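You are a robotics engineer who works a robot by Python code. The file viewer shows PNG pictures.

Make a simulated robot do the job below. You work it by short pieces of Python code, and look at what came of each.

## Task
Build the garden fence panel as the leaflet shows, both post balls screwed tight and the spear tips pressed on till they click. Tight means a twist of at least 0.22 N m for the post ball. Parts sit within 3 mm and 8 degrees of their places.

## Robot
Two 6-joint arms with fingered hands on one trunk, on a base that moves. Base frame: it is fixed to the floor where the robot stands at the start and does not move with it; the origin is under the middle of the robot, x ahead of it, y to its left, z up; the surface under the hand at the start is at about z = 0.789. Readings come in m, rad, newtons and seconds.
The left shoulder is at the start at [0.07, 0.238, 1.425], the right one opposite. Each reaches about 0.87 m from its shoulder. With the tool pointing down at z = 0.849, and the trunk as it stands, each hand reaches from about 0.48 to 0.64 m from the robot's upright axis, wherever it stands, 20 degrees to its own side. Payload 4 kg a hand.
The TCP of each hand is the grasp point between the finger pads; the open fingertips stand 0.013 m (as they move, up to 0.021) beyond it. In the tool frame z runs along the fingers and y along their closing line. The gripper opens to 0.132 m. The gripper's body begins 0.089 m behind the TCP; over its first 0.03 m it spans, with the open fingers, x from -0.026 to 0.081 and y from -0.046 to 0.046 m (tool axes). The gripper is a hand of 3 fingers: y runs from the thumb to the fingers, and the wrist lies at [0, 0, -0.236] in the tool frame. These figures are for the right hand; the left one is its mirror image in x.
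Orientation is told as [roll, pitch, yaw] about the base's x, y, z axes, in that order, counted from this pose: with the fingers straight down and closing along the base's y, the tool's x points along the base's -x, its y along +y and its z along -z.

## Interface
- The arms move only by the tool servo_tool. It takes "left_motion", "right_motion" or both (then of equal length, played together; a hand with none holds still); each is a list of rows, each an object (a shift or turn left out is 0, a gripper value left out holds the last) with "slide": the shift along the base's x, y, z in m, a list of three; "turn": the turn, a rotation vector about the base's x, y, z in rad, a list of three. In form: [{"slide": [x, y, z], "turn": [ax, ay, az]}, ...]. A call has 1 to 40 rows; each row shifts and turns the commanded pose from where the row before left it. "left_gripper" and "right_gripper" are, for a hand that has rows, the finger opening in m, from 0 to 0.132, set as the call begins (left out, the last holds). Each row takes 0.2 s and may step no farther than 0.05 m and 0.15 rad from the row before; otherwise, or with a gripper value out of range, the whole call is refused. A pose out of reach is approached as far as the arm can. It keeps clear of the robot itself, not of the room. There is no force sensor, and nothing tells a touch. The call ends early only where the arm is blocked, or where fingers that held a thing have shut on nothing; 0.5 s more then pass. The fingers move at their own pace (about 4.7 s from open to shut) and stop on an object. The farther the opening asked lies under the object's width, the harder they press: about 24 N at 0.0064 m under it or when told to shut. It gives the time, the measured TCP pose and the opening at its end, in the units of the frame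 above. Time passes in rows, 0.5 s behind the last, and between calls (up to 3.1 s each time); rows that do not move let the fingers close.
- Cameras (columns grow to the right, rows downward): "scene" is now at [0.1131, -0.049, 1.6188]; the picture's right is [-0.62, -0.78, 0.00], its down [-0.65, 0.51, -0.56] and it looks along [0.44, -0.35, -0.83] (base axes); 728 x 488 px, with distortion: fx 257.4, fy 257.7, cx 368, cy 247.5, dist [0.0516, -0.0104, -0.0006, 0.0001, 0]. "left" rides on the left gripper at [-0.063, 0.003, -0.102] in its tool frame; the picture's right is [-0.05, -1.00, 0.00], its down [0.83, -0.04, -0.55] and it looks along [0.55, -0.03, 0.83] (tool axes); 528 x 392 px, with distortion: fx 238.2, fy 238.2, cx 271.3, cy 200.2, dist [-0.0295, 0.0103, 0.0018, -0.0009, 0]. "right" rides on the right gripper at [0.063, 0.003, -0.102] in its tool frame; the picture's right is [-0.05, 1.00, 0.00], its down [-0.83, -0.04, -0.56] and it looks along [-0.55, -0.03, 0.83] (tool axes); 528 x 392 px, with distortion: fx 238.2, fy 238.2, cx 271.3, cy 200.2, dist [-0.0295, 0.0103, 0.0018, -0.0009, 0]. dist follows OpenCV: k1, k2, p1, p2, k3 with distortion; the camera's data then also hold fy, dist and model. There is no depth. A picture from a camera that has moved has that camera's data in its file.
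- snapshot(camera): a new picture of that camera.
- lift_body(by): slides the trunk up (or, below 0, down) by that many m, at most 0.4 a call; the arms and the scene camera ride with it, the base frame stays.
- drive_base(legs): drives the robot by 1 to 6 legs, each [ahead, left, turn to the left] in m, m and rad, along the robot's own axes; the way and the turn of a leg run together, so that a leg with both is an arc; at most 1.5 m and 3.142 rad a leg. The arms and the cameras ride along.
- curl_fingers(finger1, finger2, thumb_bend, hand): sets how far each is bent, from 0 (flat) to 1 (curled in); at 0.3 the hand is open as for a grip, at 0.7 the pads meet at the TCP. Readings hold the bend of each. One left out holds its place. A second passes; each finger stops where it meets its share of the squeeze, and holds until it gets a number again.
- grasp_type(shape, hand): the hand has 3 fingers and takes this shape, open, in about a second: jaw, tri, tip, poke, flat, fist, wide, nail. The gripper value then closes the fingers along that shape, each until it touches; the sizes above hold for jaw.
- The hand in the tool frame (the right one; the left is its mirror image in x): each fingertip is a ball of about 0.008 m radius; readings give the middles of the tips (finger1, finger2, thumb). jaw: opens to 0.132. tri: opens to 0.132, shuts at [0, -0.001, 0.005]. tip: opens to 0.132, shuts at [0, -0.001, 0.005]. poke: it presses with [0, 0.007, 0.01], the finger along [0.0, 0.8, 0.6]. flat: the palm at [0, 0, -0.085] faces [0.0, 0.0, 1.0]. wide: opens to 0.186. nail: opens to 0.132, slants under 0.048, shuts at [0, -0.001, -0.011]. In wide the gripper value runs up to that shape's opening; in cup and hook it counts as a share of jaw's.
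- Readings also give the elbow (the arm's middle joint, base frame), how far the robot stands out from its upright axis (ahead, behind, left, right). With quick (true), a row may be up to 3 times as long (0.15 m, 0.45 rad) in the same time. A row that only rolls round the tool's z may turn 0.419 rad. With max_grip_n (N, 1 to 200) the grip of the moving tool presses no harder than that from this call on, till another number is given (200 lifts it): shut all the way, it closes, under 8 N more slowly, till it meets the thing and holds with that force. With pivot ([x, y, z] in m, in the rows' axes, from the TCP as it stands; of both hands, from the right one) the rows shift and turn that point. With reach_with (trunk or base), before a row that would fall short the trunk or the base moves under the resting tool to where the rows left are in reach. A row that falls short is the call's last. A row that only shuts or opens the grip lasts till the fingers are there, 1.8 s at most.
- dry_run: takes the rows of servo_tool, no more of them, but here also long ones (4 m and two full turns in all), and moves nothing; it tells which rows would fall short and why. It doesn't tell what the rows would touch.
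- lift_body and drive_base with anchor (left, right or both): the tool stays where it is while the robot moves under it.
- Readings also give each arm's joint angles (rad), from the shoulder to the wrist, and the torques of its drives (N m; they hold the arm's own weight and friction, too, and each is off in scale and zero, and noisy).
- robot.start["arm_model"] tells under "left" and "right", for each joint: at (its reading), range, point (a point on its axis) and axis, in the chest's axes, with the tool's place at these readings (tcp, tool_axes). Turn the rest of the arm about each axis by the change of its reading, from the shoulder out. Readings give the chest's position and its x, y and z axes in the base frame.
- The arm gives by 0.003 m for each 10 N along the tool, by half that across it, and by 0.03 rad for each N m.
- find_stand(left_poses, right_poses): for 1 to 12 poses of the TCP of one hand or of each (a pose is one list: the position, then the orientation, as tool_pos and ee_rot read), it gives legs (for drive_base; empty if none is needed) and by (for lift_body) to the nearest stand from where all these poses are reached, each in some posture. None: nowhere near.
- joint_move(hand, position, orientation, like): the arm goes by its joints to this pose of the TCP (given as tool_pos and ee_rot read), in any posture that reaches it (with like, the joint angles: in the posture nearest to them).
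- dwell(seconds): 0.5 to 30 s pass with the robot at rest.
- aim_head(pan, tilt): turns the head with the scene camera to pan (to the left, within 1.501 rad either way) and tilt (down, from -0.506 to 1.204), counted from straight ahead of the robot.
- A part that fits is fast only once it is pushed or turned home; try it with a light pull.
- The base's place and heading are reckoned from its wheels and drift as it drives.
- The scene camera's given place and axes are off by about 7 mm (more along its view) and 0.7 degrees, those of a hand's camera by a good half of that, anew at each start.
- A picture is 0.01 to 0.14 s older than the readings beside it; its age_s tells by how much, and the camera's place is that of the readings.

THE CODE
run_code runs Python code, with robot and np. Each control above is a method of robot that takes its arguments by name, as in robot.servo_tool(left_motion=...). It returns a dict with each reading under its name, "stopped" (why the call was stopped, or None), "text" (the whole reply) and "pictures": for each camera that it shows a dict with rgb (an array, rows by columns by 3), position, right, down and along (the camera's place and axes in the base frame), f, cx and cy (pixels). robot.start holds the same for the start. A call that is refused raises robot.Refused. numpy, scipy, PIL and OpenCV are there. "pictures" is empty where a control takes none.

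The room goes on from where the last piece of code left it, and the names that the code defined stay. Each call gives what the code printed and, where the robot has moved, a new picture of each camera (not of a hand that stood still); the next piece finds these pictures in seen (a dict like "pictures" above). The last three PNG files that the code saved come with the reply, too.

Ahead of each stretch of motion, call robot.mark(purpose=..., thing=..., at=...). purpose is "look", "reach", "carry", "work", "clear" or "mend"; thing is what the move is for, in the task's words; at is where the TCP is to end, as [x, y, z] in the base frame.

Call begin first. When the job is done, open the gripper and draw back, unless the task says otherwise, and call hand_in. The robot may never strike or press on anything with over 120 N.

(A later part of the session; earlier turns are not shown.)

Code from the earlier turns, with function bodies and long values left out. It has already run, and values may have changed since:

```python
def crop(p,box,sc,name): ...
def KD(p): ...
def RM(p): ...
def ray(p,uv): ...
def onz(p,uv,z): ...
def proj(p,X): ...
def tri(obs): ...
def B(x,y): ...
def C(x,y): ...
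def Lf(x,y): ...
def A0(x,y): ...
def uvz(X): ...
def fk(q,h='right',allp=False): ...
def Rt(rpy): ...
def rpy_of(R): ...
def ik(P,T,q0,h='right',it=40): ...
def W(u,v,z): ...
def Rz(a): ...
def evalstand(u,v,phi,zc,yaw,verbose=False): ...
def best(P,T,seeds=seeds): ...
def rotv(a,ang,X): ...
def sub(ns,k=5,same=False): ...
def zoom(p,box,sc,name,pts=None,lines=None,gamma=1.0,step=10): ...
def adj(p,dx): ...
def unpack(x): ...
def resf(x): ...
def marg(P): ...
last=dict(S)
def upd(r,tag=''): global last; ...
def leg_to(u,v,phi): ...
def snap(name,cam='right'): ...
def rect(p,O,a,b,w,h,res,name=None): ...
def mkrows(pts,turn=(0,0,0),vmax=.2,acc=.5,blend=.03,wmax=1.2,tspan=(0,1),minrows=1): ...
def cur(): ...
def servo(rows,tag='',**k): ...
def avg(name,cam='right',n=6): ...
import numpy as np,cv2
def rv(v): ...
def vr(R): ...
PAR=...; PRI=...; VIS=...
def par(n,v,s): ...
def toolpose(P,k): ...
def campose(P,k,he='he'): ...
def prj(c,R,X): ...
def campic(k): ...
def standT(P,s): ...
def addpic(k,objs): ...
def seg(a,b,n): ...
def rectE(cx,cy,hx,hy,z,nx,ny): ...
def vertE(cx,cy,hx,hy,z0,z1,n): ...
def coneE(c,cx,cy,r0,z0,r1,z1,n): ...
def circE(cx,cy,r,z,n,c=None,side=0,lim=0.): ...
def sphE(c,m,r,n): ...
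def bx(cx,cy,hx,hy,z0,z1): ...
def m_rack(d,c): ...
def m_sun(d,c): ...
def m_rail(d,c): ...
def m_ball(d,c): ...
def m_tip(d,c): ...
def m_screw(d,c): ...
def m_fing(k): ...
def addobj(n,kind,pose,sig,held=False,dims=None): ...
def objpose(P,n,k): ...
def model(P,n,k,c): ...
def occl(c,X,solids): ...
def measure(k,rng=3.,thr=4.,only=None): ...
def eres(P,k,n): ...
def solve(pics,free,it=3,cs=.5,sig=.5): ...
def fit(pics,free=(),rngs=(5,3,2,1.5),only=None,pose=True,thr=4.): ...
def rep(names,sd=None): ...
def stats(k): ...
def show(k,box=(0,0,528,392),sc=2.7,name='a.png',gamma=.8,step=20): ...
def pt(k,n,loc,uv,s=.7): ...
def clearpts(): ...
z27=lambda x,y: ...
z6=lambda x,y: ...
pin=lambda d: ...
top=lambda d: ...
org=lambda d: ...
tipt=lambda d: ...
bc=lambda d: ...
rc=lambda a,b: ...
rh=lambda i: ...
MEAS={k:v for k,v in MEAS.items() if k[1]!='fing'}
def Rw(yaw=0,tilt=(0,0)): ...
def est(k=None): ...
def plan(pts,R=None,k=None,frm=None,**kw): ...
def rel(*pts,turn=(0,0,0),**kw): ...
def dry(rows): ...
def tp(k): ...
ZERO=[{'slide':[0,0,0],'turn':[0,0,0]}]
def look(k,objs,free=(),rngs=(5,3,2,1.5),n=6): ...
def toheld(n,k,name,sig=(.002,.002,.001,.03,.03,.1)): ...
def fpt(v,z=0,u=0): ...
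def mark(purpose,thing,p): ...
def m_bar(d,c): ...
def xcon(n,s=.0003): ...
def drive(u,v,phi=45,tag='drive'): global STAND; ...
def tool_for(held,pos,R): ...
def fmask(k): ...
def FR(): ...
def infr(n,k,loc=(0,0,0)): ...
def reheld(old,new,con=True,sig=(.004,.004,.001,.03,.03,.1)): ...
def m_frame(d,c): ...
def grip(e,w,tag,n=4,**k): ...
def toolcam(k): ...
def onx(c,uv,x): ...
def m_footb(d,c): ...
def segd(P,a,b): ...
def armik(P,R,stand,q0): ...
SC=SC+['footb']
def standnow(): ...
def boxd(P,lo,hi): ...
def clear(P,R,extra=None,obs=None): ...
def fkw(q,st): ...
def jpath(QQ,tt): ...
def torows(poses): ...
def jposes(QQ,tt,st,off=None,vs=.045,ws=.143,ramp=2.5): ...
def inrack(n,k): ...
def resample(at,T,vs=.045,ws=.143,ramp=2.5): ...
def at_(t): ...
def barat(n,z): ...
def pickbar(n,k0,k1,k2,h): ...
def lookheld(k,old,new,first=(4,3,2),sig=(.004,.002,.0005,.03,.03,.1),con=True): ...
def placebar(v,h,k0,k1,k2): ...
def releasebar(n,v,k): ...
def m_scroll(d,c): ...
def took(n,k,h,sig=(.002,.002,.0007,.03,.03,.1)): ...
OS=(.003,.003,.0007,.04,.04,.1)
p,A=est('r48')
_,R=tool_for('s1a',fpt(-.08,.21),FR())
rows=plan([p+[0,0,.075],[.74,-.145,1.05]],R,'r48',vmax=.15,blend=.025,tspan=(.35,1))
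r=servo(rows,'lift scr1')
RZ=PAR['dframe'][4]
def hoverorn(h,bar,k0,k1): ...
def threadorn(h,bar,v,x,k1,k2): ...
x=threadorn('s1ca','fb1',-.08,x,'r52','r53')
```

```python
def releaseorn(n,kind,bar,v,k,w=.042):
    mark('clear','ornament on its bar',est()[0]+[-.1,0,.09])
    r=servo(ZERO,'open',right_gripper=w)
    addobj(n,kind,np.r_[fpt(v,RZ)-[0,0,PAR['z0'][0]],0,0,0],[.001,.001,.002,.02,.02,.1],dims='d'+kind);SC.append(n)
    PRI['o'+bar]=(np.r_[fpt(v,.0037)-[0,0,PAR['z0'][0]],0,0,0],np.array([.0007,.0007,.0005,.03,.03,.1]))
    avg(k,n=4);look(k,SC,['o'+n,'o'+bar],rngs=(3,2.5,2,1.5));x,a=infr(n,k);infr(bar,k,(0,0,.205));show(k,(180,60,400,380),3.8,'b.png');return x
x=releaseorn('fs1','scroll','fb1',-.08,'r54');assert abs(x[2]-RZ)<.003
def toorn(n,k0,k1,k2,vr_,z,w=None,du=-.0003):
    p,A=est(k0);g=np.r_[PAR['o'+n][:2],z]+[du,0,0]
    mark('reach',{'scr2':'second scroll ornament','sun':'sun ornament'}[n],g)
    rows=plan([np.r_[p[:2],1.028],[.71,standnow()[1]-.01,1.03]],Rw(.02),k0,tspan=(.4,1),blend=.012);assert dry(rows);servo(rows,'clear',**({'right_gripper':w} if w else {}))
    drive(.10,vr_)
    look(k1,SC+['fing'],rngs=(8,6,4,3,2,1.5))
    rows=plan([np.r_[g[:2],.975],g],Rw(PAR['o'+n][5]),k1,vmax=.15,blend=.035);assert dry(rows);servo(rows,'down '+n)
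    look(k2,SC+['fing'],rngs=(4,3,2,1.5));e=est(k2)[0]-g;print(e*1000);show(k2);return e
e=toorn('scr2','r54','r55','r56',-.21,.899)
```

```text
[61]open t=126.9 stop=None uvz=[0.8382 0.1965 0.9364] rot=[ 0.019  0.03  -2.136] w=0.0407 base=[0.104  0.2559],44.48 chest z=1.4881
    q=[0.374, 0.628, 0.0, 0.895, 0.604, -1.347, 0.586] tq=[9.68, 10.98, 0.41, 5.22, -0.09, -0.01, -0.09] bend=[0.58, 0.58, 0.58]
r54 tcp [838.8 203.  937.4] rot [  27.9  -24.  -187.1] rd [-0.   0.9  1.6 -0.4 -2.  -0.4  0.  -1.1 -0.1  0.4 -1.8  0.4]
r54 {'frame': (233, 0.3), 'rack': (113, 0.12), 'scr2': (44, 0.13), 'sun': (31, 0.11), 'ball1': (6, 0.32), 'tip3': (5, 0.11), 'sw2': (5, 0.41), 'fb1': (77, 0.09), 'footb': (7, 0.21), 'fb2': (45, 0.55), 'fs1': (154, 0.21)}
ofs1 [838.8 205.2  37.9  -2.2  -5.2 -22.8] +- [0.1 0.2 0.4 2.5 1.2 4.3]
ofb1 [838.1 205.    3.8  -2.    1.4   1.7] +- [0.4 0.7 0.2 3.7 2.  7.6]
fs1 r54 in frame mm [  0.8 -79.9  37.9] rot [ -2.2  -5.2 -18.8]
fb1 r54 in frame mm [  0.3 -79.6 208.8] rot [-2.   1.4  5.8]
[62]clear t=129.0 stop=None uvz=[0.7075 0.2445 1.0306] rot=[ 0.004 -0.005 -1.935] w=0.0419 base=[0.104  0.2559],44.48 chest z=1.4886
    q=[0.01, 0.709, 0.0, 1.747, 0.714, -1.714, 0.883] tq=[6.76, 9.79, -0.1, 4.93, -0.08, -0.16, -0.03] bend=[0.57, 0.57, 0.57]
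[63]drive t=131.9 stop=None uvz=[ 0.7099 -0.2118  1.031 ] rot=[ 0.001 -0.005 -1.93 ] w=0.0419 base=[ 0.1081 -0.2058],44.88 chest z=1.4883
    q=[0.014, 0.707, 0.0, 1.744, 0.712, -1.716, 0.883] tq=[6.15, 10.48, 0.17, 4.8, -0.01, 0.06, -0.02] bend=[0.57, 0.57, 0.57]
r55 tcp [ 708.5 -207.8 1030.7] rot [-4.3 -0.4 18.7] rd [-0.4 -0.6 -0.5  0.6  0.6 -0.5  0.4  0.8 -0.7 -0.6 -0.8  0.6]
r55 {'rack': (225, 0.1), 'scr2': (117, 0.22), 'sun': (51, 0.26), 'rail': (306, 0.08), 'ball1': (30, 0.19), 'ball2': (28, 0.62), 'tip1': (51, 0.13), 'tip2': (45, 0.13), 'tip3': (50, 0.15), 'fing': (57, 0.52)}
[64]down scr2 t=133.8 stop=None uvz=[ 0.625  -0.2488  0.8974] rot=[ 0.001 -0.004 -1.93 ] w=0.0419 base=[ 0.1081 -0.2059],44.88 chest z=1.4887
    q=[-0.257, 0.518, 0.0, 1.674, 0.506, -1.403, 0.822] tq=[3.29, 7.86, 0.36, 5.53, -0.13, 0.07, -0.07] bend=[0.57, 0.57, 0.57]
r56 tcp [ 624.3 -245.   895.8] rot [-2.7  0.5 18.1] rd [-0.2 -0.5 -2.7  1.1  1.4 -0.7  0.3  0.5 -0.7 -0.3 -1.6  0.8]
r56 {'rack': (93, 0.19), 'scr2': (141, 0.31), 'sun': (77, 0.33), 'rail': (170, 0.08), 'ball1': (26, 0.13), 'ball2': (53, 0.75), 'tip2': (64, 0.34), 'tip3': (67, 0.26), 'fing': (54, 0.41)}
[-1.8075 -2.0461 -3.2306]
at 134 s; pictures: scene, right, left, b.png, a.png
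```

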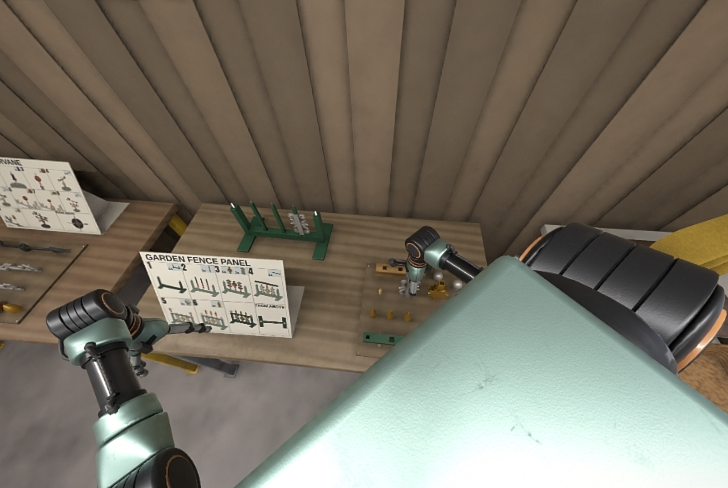

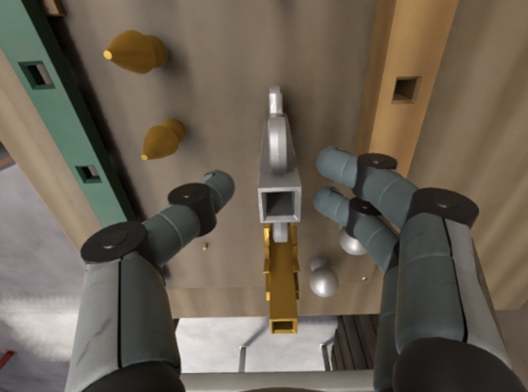

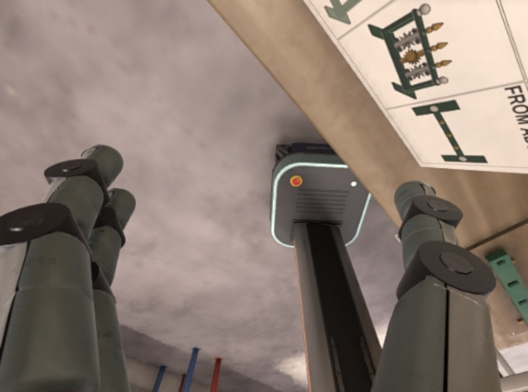

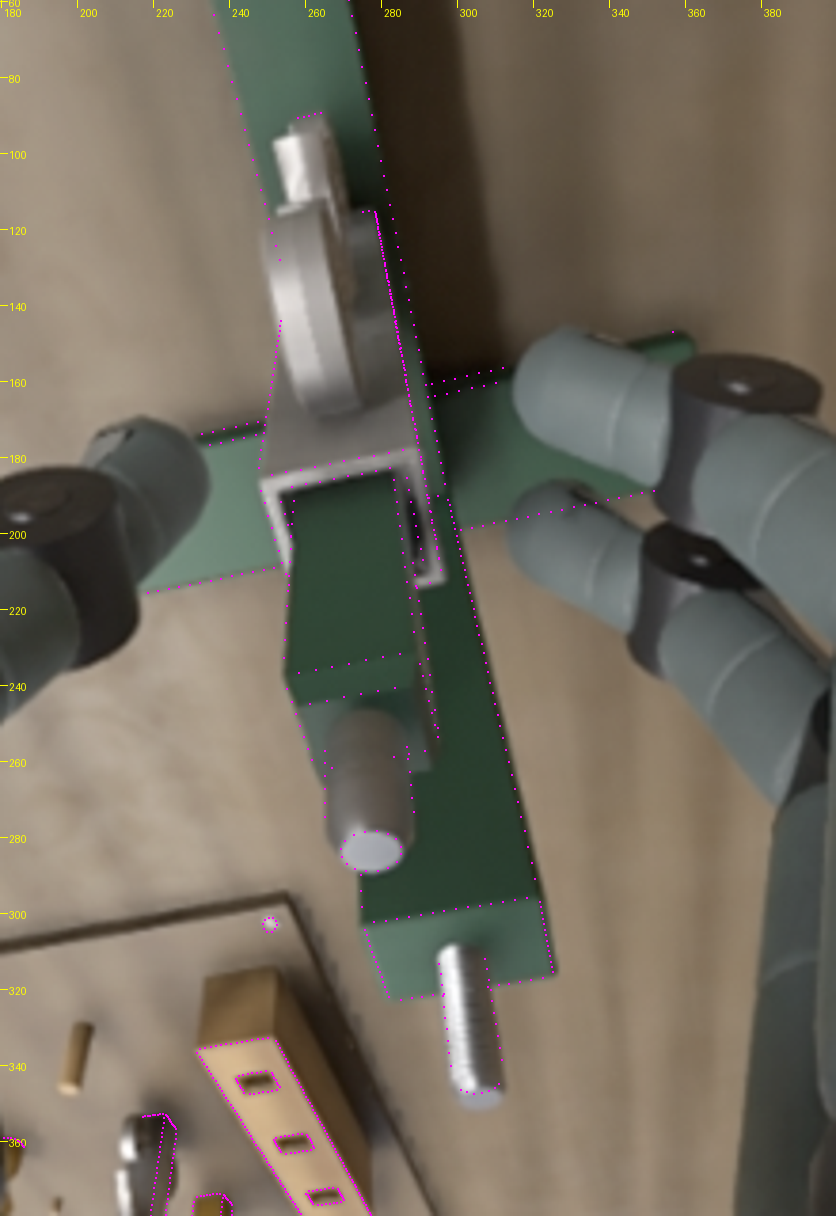

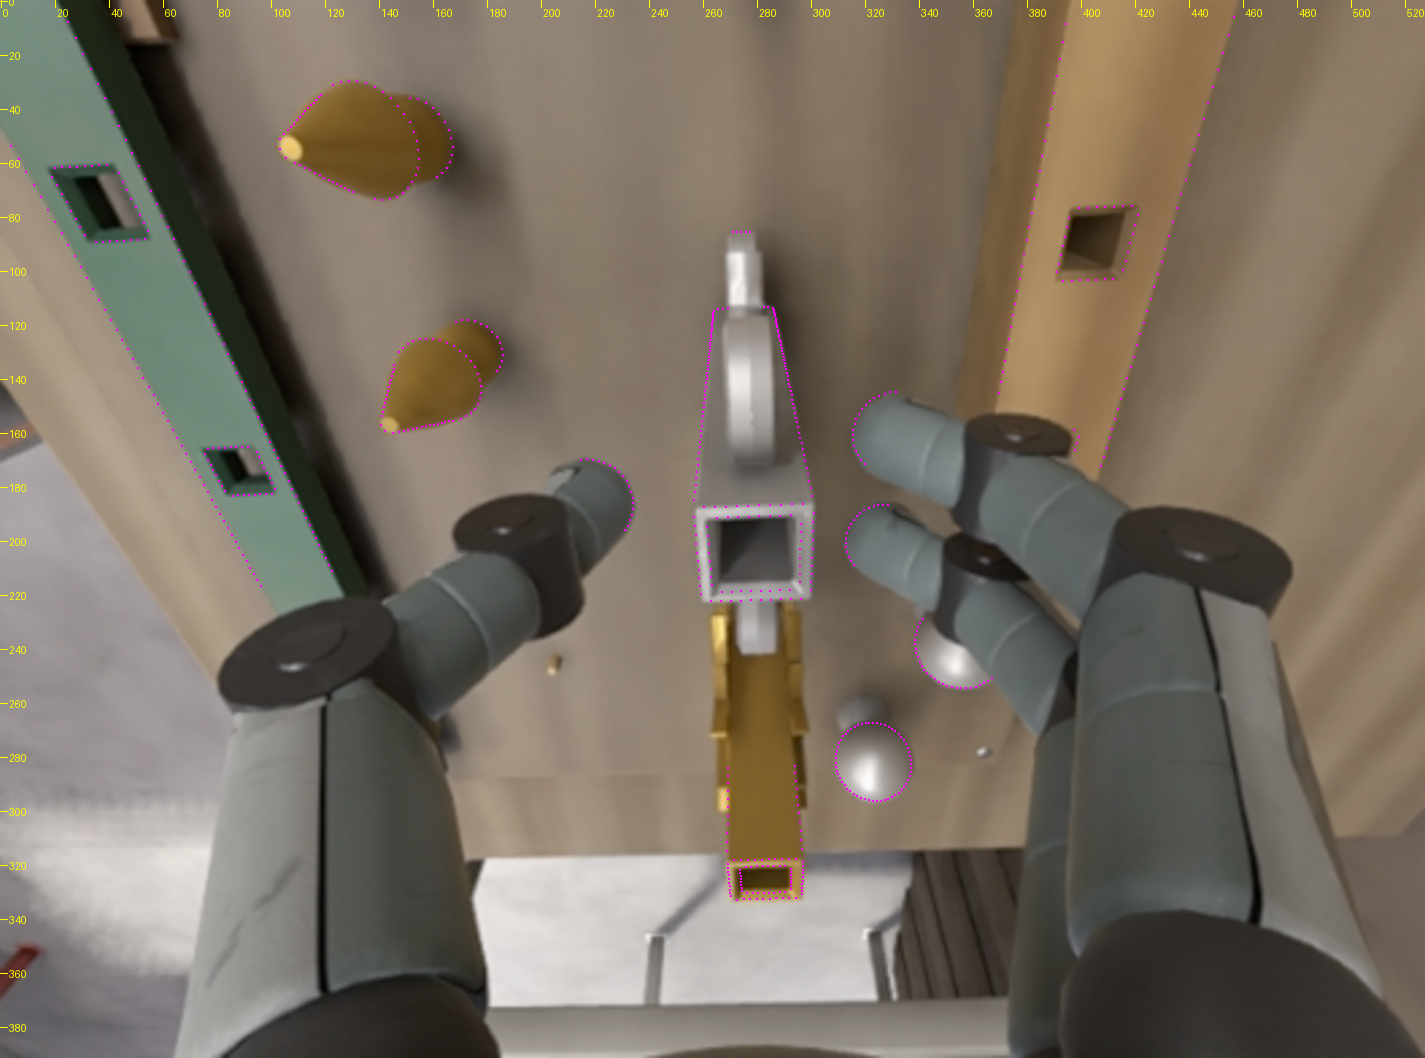

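```python
grip(e*.85,0.0,'grip scr2',n=6,max_grip_n=20)
def took(n,k,h,sig=(.002,.002,.0007,.03,.03,.15),alts=((0,0,0,0,0,0),)):
    SC.remove(n);avg(k,n=3);avg(k);addpic(k,SC);fit([k],rngs=(3,2,1.5));toheld(n,k,h,sig);VIS[k].append(h);multi(k,h,alts)
def multi(k,h,alts):
    x0=PAR['o'+h].copy();out=[]
    for a in alts:
        PAR['o'+h]=x0+np.array(a);sd=fit([k],['o'+h],rngs=(3,2,1.5),pose=False,only=[h]);r_=eres(PAR,k,h) if (k,h) in MEAS else np.array([9.])
        out.append((np.exp(-(r_/.6)**2).sum(),PAR['o'+h].copy()))
    print(np.round([o[0] for o in out]));PAR['o'+h]=max(out,key=lambda o:o[0])[1]
    sd=fit([k],['o'+h],rngs=(1.5,));tp(k);rep(['o'+h],sd);stats(k)
ALT=[(0,0,0,0,0,0),(0,0,0,-.02,.01,.16),(0,0,0,.02,.01,-.16)]
took('scr2','r57','s2',alts=ALT);show('r57',(200,70,360,260),6)
```

```text
[65]grip scr2 t=135.6 stop=None uvz=[ 0.6274 -0.2488  0.8985] rot=[ 0.001 -0.004 -1.93 ] w=0.0144 base=[ 0.1081 -0.2059],44.88 chest z=1.4887
    q=[-0.251, 0.522, 0.0, 1.677, 0.508, -1.412, 0.824] tq=[3.48, 7.55, 0.03, 4.95, -0.12, -0.01, -0.14] bend=[0.66, 0.67, 0.66]
[[0.0119, 0.0141, 0.0049], [-0.0124, 0.0121, 0.0045], [0.0005, -0.0137, 0.0027]]
os2 [  -0.3    1.  -108.9    2.     0.3    0.2] +- 
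[51. 70. 20.]
r57 tcp [ 626.8 -243.7  898.7] rot [-2.  -0.3 18.1] rd [-0.1  0.7  0.4  1.8  0.7 -0.6  0.1 -0.8 -1.7 -0.3 -0.3  0.6]
os2 [  -0.9    0.7 -108.8  -14.1   22.5  147.4] +- [0.2 0.2 0.3 2.2 1.8 9.1]
r57 {'rack': (111, 0.17), 'sun': (80, 0.31), 'rail': (180, 0.08), 'ball2': (52, 0.45), 'tip2': (60, 0.4), 'tip3': (68, 0.23), 's2': (108, 0.25)}
at 136 s; pictures: scene, right, a.png
```

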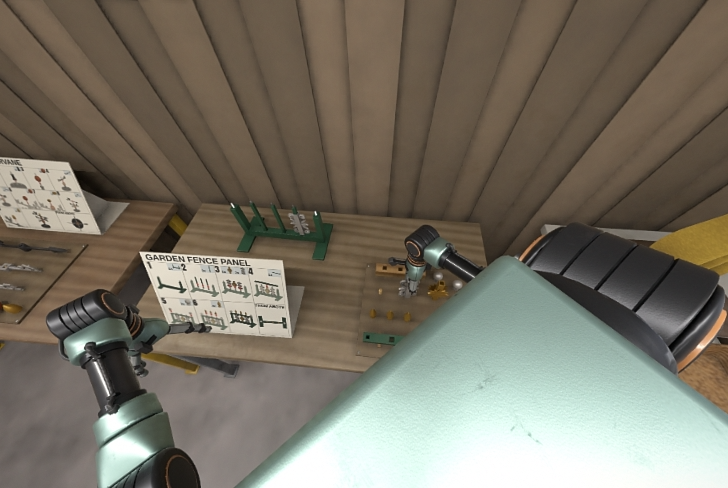

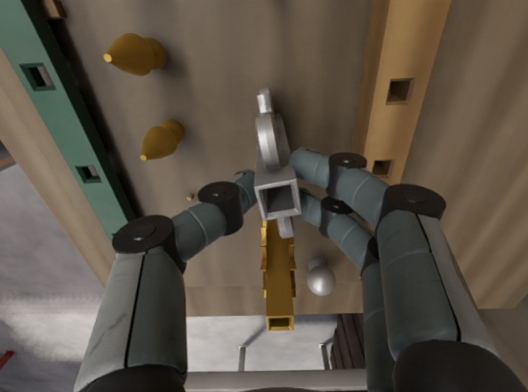

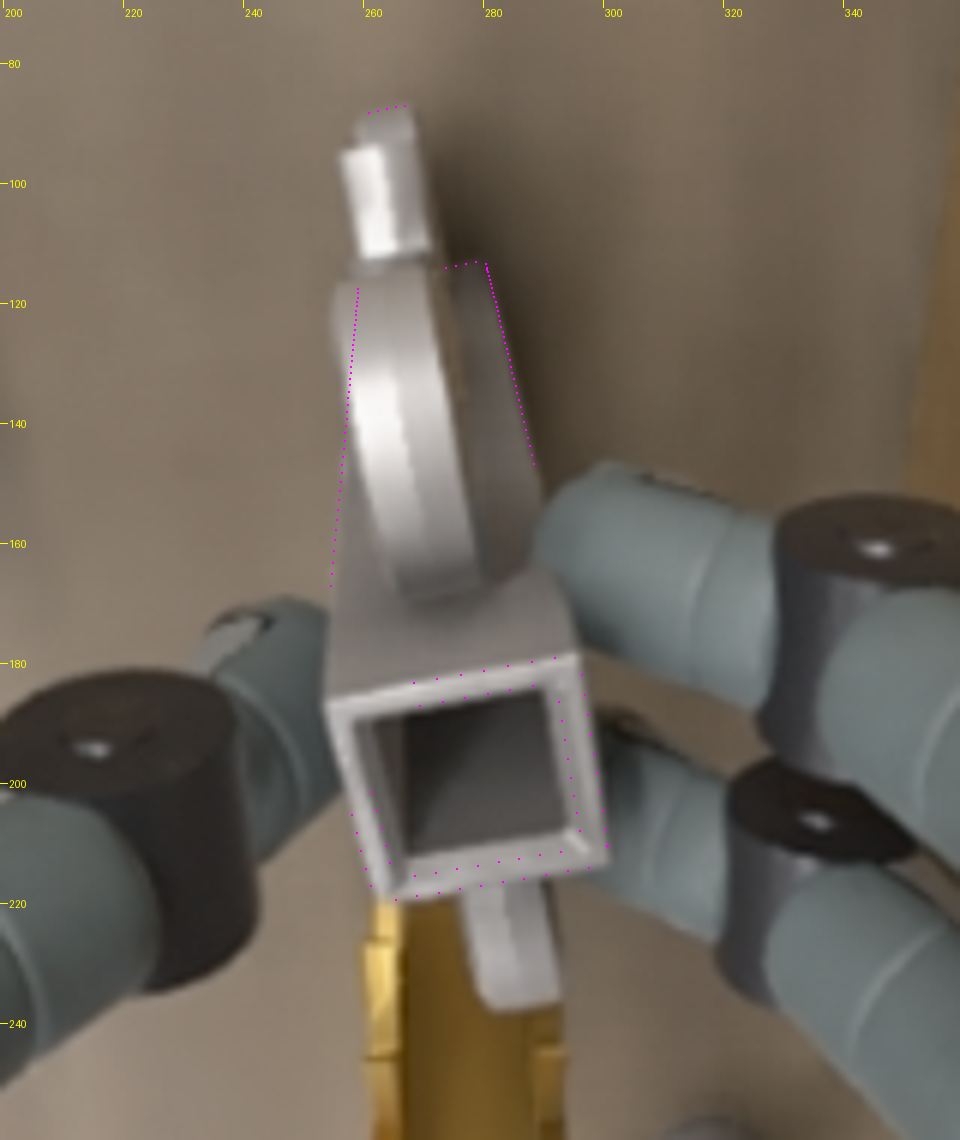

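```python
mark('carry','second scroll ornament onto the left bar',fpt(.08,.147))
p,A=est('r57');_,R=tool_for('s2',fpt(.08,.21),FR())
rows=plan([p+[0,0,.075],[.745,-.235,1.05]],R,'r57',vmax=.15,blend=.025,tspan=(.35,1));assert dry(rows);r=servo(rows,'lift scr2');print(r['right_fingertips'])
lookheld('r58','s2','s2b',sig=OS,con=False)
assert last['right_width']>.012 and np.median(np.abs(eres(PAR,'r58','s2b')))<.35
drive(.105,.39)
lookheld('r59','s2b','s2c',first=(7,5,3,2),sig=OS,con=False);show('r59',name='b.png')
assert abs(PAR['os2c'][5]-PAR['os2b'][5])<.05
x,a=hoverorn('s2c','fb3','r59','r60');show('r60')
```

```text
[66]lift scr2 t=137.9 stop=None uvz=[ 0.7479 -0.2381  1.0555] rot=[ 0.023  0.019 -2.096] w=0.0138 base=[ 0.1081 -0.2059],44.88 chest z=1.488
    q=[0.024, 0.852, 0.0, 1.695, 0.846, -1.648, 1.028] tq=[7.15, 11.79, 0.03, 4.79, -0.14, -0.04, -0.05] bend=[0.66, 0.67, 0.66]
[[0.0119, 0.0141, 0.0049], [-0.0124, 0.0121, 0.0045], [0.0005, -0.0137, 0.0027]]
r58 tcp [ 746.2 -233.7 1054.4] rot [  15.   -24.  -147.7] rd [-0.4 -0.6 -1.8 -2.   0.4  0.5  0.5  0.7  0.6  1.7 -1.5 -0.4]
r58 {'rack': (146, 0.1), 'sun': (5, 0.17), 'rail': (277, 0.08), 'ball2': (16, 0.33), 'tip1': (55, 0.16), 'tip2': (49, 0.16), 'tip3': (43, 0.14), 's2b': (99, 0.21)}
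os2b [  -1.4   -0.3 -108.8  -24.2   24.5  137. ] +- [ 0.2  0.2  0.3  2.   1.9 10.6]
[67]drive t=141.4 stop=None uvz=[0.7464 0.3568 1.0548] rot=[ 0.023  0.018 -2.086] w=0.0138 base=[0.1029 0.3831],45.74 chest z=1.4883
    q=[0.023, 0.852, 0.0, 1.696, 0.845, -1.648, 1.03] tq=[7.88, 11.59, 0.39, 4.09, -0.15, -0.02, -0.1] bend=[0.66, 0.68, 0.66]
r59 tcp [ 746.   365.2 1053.9] rot [  15.9  -25.2 -135. ] rd [-0.4  0.3 -1.5 -0.5 -0.8 -0.6  0.5 -0.4 -0.3 -0.4 -0.3  0.6]
r59 {'frame': (264, 0.3), 'rack': (88, 0.13), 'sun': (18, 0.16), 'rail': (116, 0.1), 'ball1': (21, 0.22), 'ball2': (23, 0.25), 'tip1': (32, 0.23), 'tip2': (29, 0.13), 'tip3': (29, 0.2), 'sw2': (3, 0.66), 'footb': (6, 0.39), 'fb2': (4, 0.29), 'fb3': (130, 0.12), 's2c': (95, 0.19)}
os2c [  -1.1   -0.2 -109.2  -21.7   19.8  128.5] +- [0.2 0.3 0.3 2.2 1.8 9.6]
[68]hover t=143.3 stop=None uvz=[0.8364 0.3563 1.1117] rot=[ 0.018  0.017 -2.085] w=0.0137 base=[0.1028 0.3832],45.74 chest z=1.4885
    q=[0.377, 0.822, 0.0, 1.372, 0.777, -1.78, 0.785] tq=[10.1, 12.87, 0.05, 4.87, -0.13, 0.07, 0.01] bend=[0.66, 0.68, 0.66]
[[0.0121, 0.0143, 0.0052], [-0.0124, 0.0121, 0.0045], [0.0005, -0.0137, 0.0027]]
r60 tcp [ 837.   364.4 1111.6] rot [  16.   -20.5 -135. ] rd [ 0.8 -0.4 -0.1  0.2 -1.2 -0.  -1.   0.4 -0.1  0.2  0.2 -0.1]
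r60 {'frame': (350, 0.25), 'rack': (90, 0.11), 'sun': (38, 0.24), 'rail': (43, 0.13), 'ball1': (22, 0.29), 'ball2': (19, 0.21), 'tip1': (20, 0.24), 'tip2': (30, 0.25), 'tip3': (29, 0.2), 'sw2': (4, 0.33), 'fb1': (32, 0.38), 'footb': (10, 0.11), 'fb3': (28, 0.21), 'fs1': (15, 0.4), 's2ca': (99, 0.17)}
os2ca [  -0.1   -0.2 -109.1  -22.8   11.4  143.3] +- [0.2 0.2 0.3 2.1 1.6 8.6]
s2ca r60 in frame mm [  0.5  80.8 212.8] rot [-7.5 -8.7 12.3]
at 143 s; pictures: scene, right, left, b.png, a.png
```

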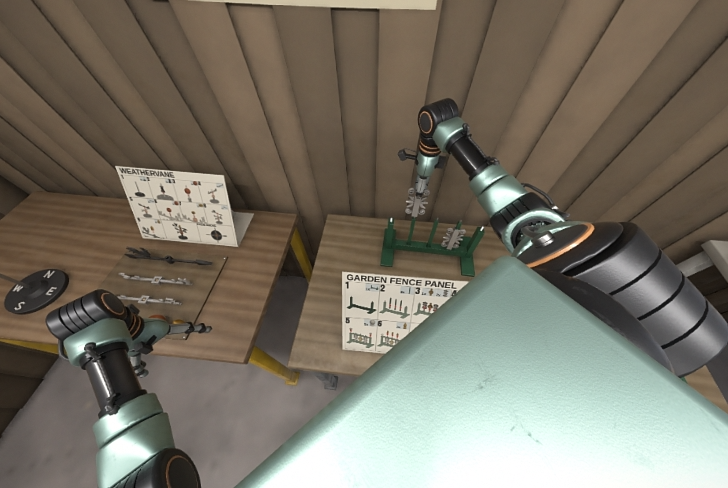

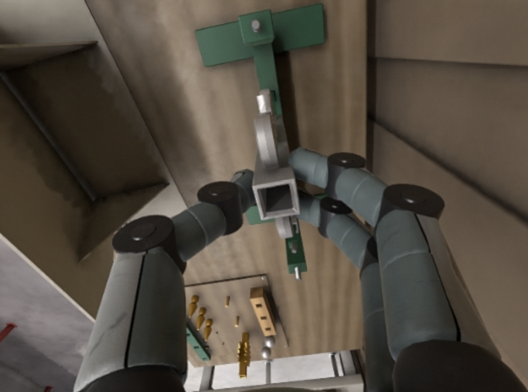

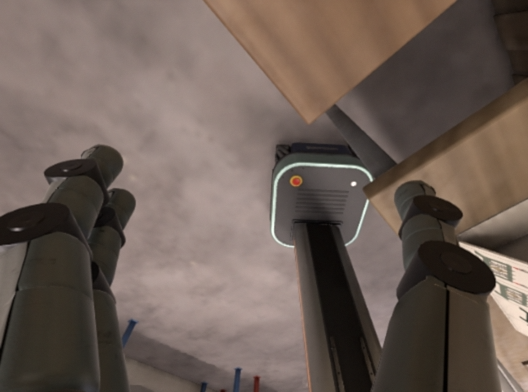

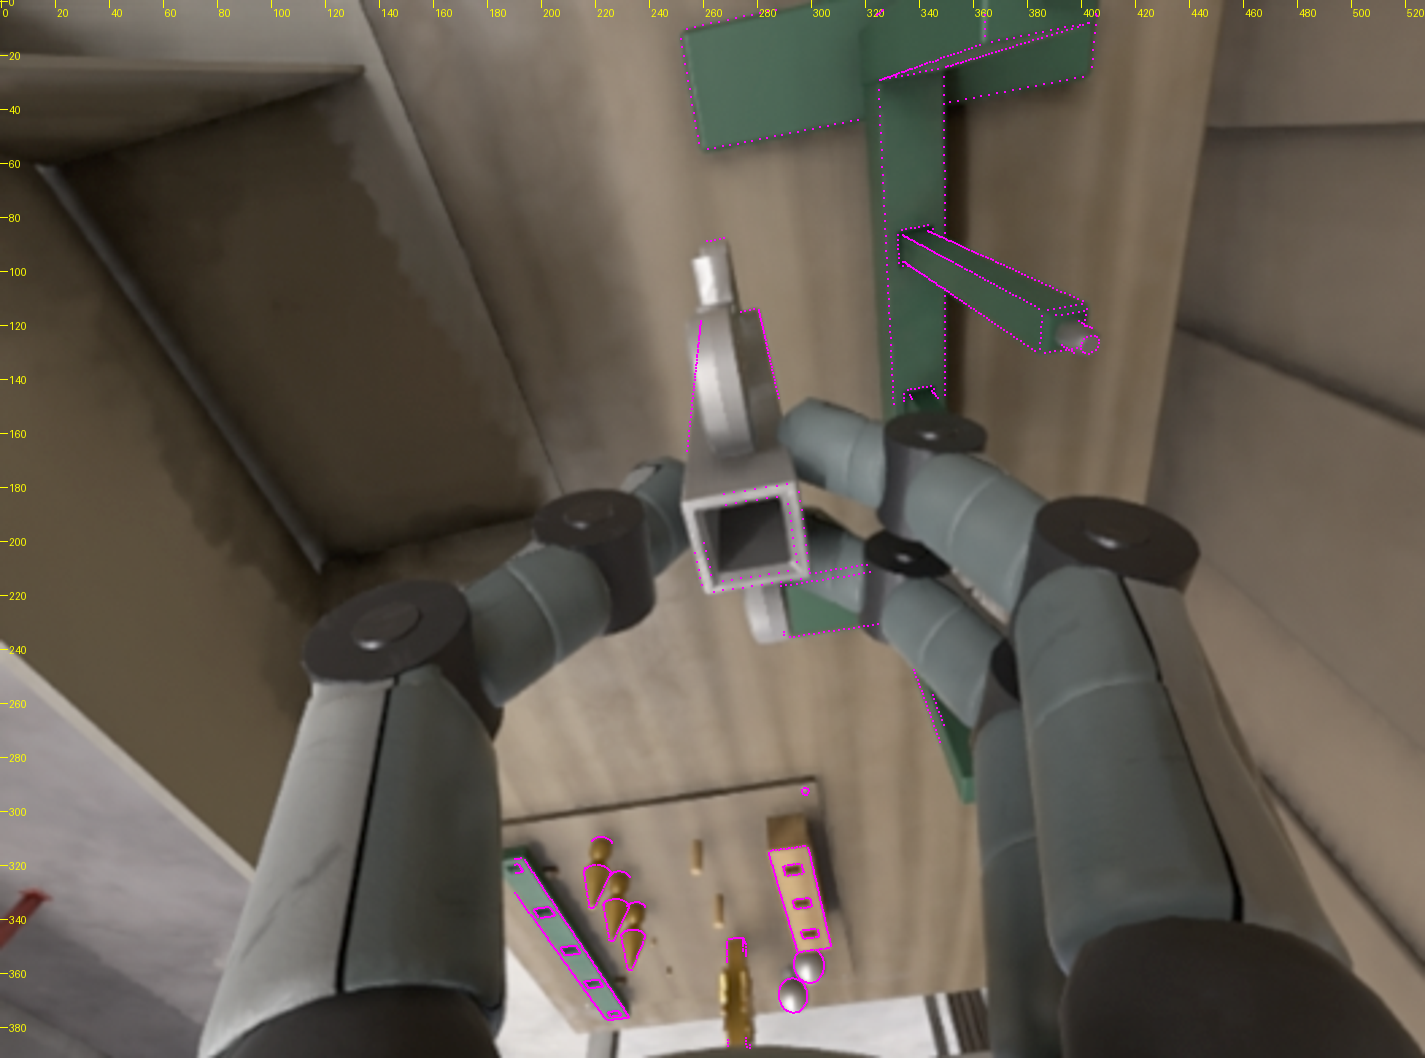

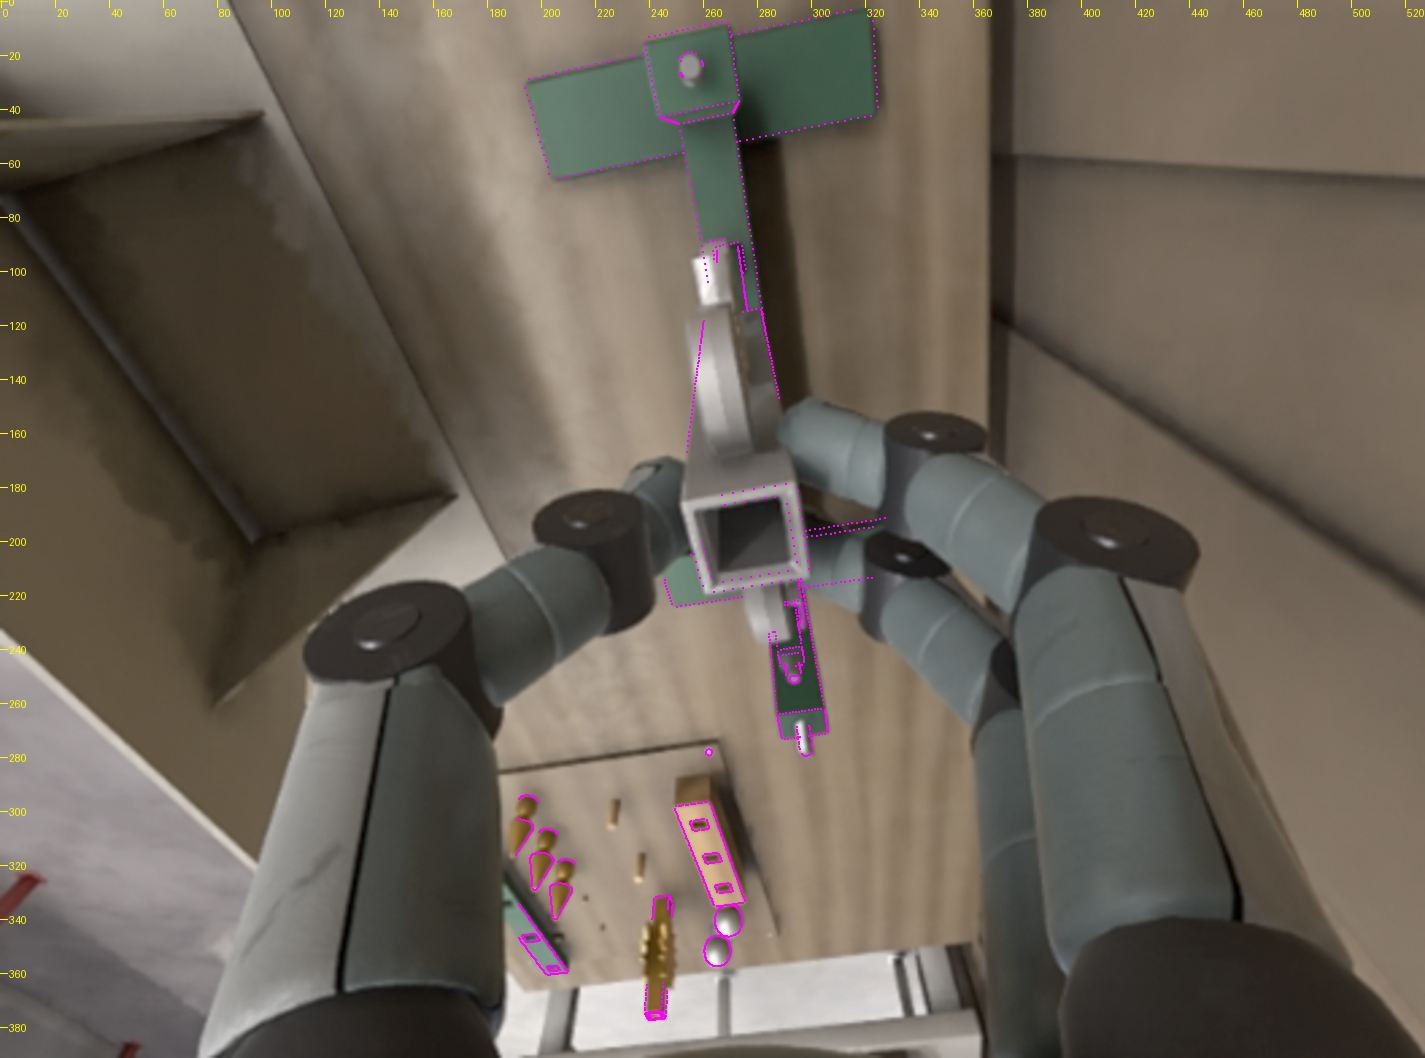

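```python
x[0]=0
x=threadorn('s2ca','fb3',.08,x,'r61','r62')
```

```text
fb3 None in frame mm [ -0.7  79.8 199.1] rot [-0.3 -3.5 -7.6]
[69]thread t=144.9 stop=None uvz=[0.8369 0.3565 1.0718] rot=[ 0.018  0.017 -2.085] w=0.0139 base=[0.1028 0.3832],45.74 chest z=1.4885
    q=[0.351, 0.771, 0.0, 1.306, 0.724, -1.698, 0.75] tq=[10.11, 12.81, 0.14, 5.7, 0.01, 0.07, 0.0] bend=[0.66, 0.68, 0.66]
[[0.0121, 0.0143, 0.0052], [-0.0127, 0.0121, 0.0038], [-0.0002, -0.0144, 0.0033]]
r61 tcp [ 836.7  364.6 1071.4] rot [  16.   -20.1 -135.2] rd [ 0.6 -0.7 -0.7  0.2 -0.9 -0.7 -0.7  0.9  0.9  1.1 -0.   0.6]
r61 {'frame': (383, 0.18), 'rack': (89, 0.08), 'sun': (29, 0.15), 'rail': (37, 0.15), 'ball1': (20, 0.2), 'ball2': (20, 0.14), 'tip1': (14, 0.14), 'tip2': (30, 0.24), 'tip3': (29, 0.24), 'sw2': (4, 0.42), 'fb1': (38, 0.32), 'footb': (13, 0.26), 'fb2': (3, 0.78), 'fb3': (20, 0.3), 'fs1': (56, 0.41), 's2cab': (118, 0.21)}
os2cab [   1.    -0.7 -108.9  -28.9    1.2  153.9] +- [0.1 0.2 0.3 2.3 1.3 7.2]
s2cab r61 in frame mm [  1.1  80.3 172.7] rot [-14.3 -18.2  22.5]
s2cab r61 in frame mm [ -0.8  81.8 277.7] rot [-14.3 -18.2  22.5]
[70]slide down t=147.1 stop=None uvz=[0.8365 0.3556 0.9381] rot=[ 0.018  0.017 -2.085] w=0.014 base=[0.1028 0.3832],45.74 chest z=1.4885
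    q=[0.394, 0.593, 0.0, 0.906, 0.557, -1.37, 0.578] tq=[10.06, 10.65, 0.32, 5.8, -0.06, 0.0, -0.03] bend=[0.66, 0.68, 0.66]
[[0.0121, 0.0143, 0.0052], [-0.0127, 0.0121, 0.0038], [0.0, -0.0147, 0.0042]]
r62 tcp [835.4 363.4 937.9] rot [  17.2  -20.2 -136.3] rd [-0.8 -0.5 -0.3  1.3 -1.1 -0.7  0.9  0.5  1.6 -0.3  1.   0.8]
r62 {'frame': (306, 0.31), 'rack': (38, 0.19), 'tip3': (7, 0.14), 'sw2': (4, 0.68), 'fb1': (6, 0.49), 'footb': (19, 0.12), 'fb2': (90, 0.13), 'fb3': (15, 0.18), 'fs1': (49, 0.37), 's2cac': (98, 0.12)}
os2cac [   0.9   -2.3 -110.   -37.     1.9  158.5] +- [0.1 0.4 0.6 4.5 1.1 5.9]
s2cac r62 in frame mm [-0.4 77.7 38.1] rot [-21.1 -17.2  25.9]
at 147 s; pictures: scene, right, b.png, a.png
```

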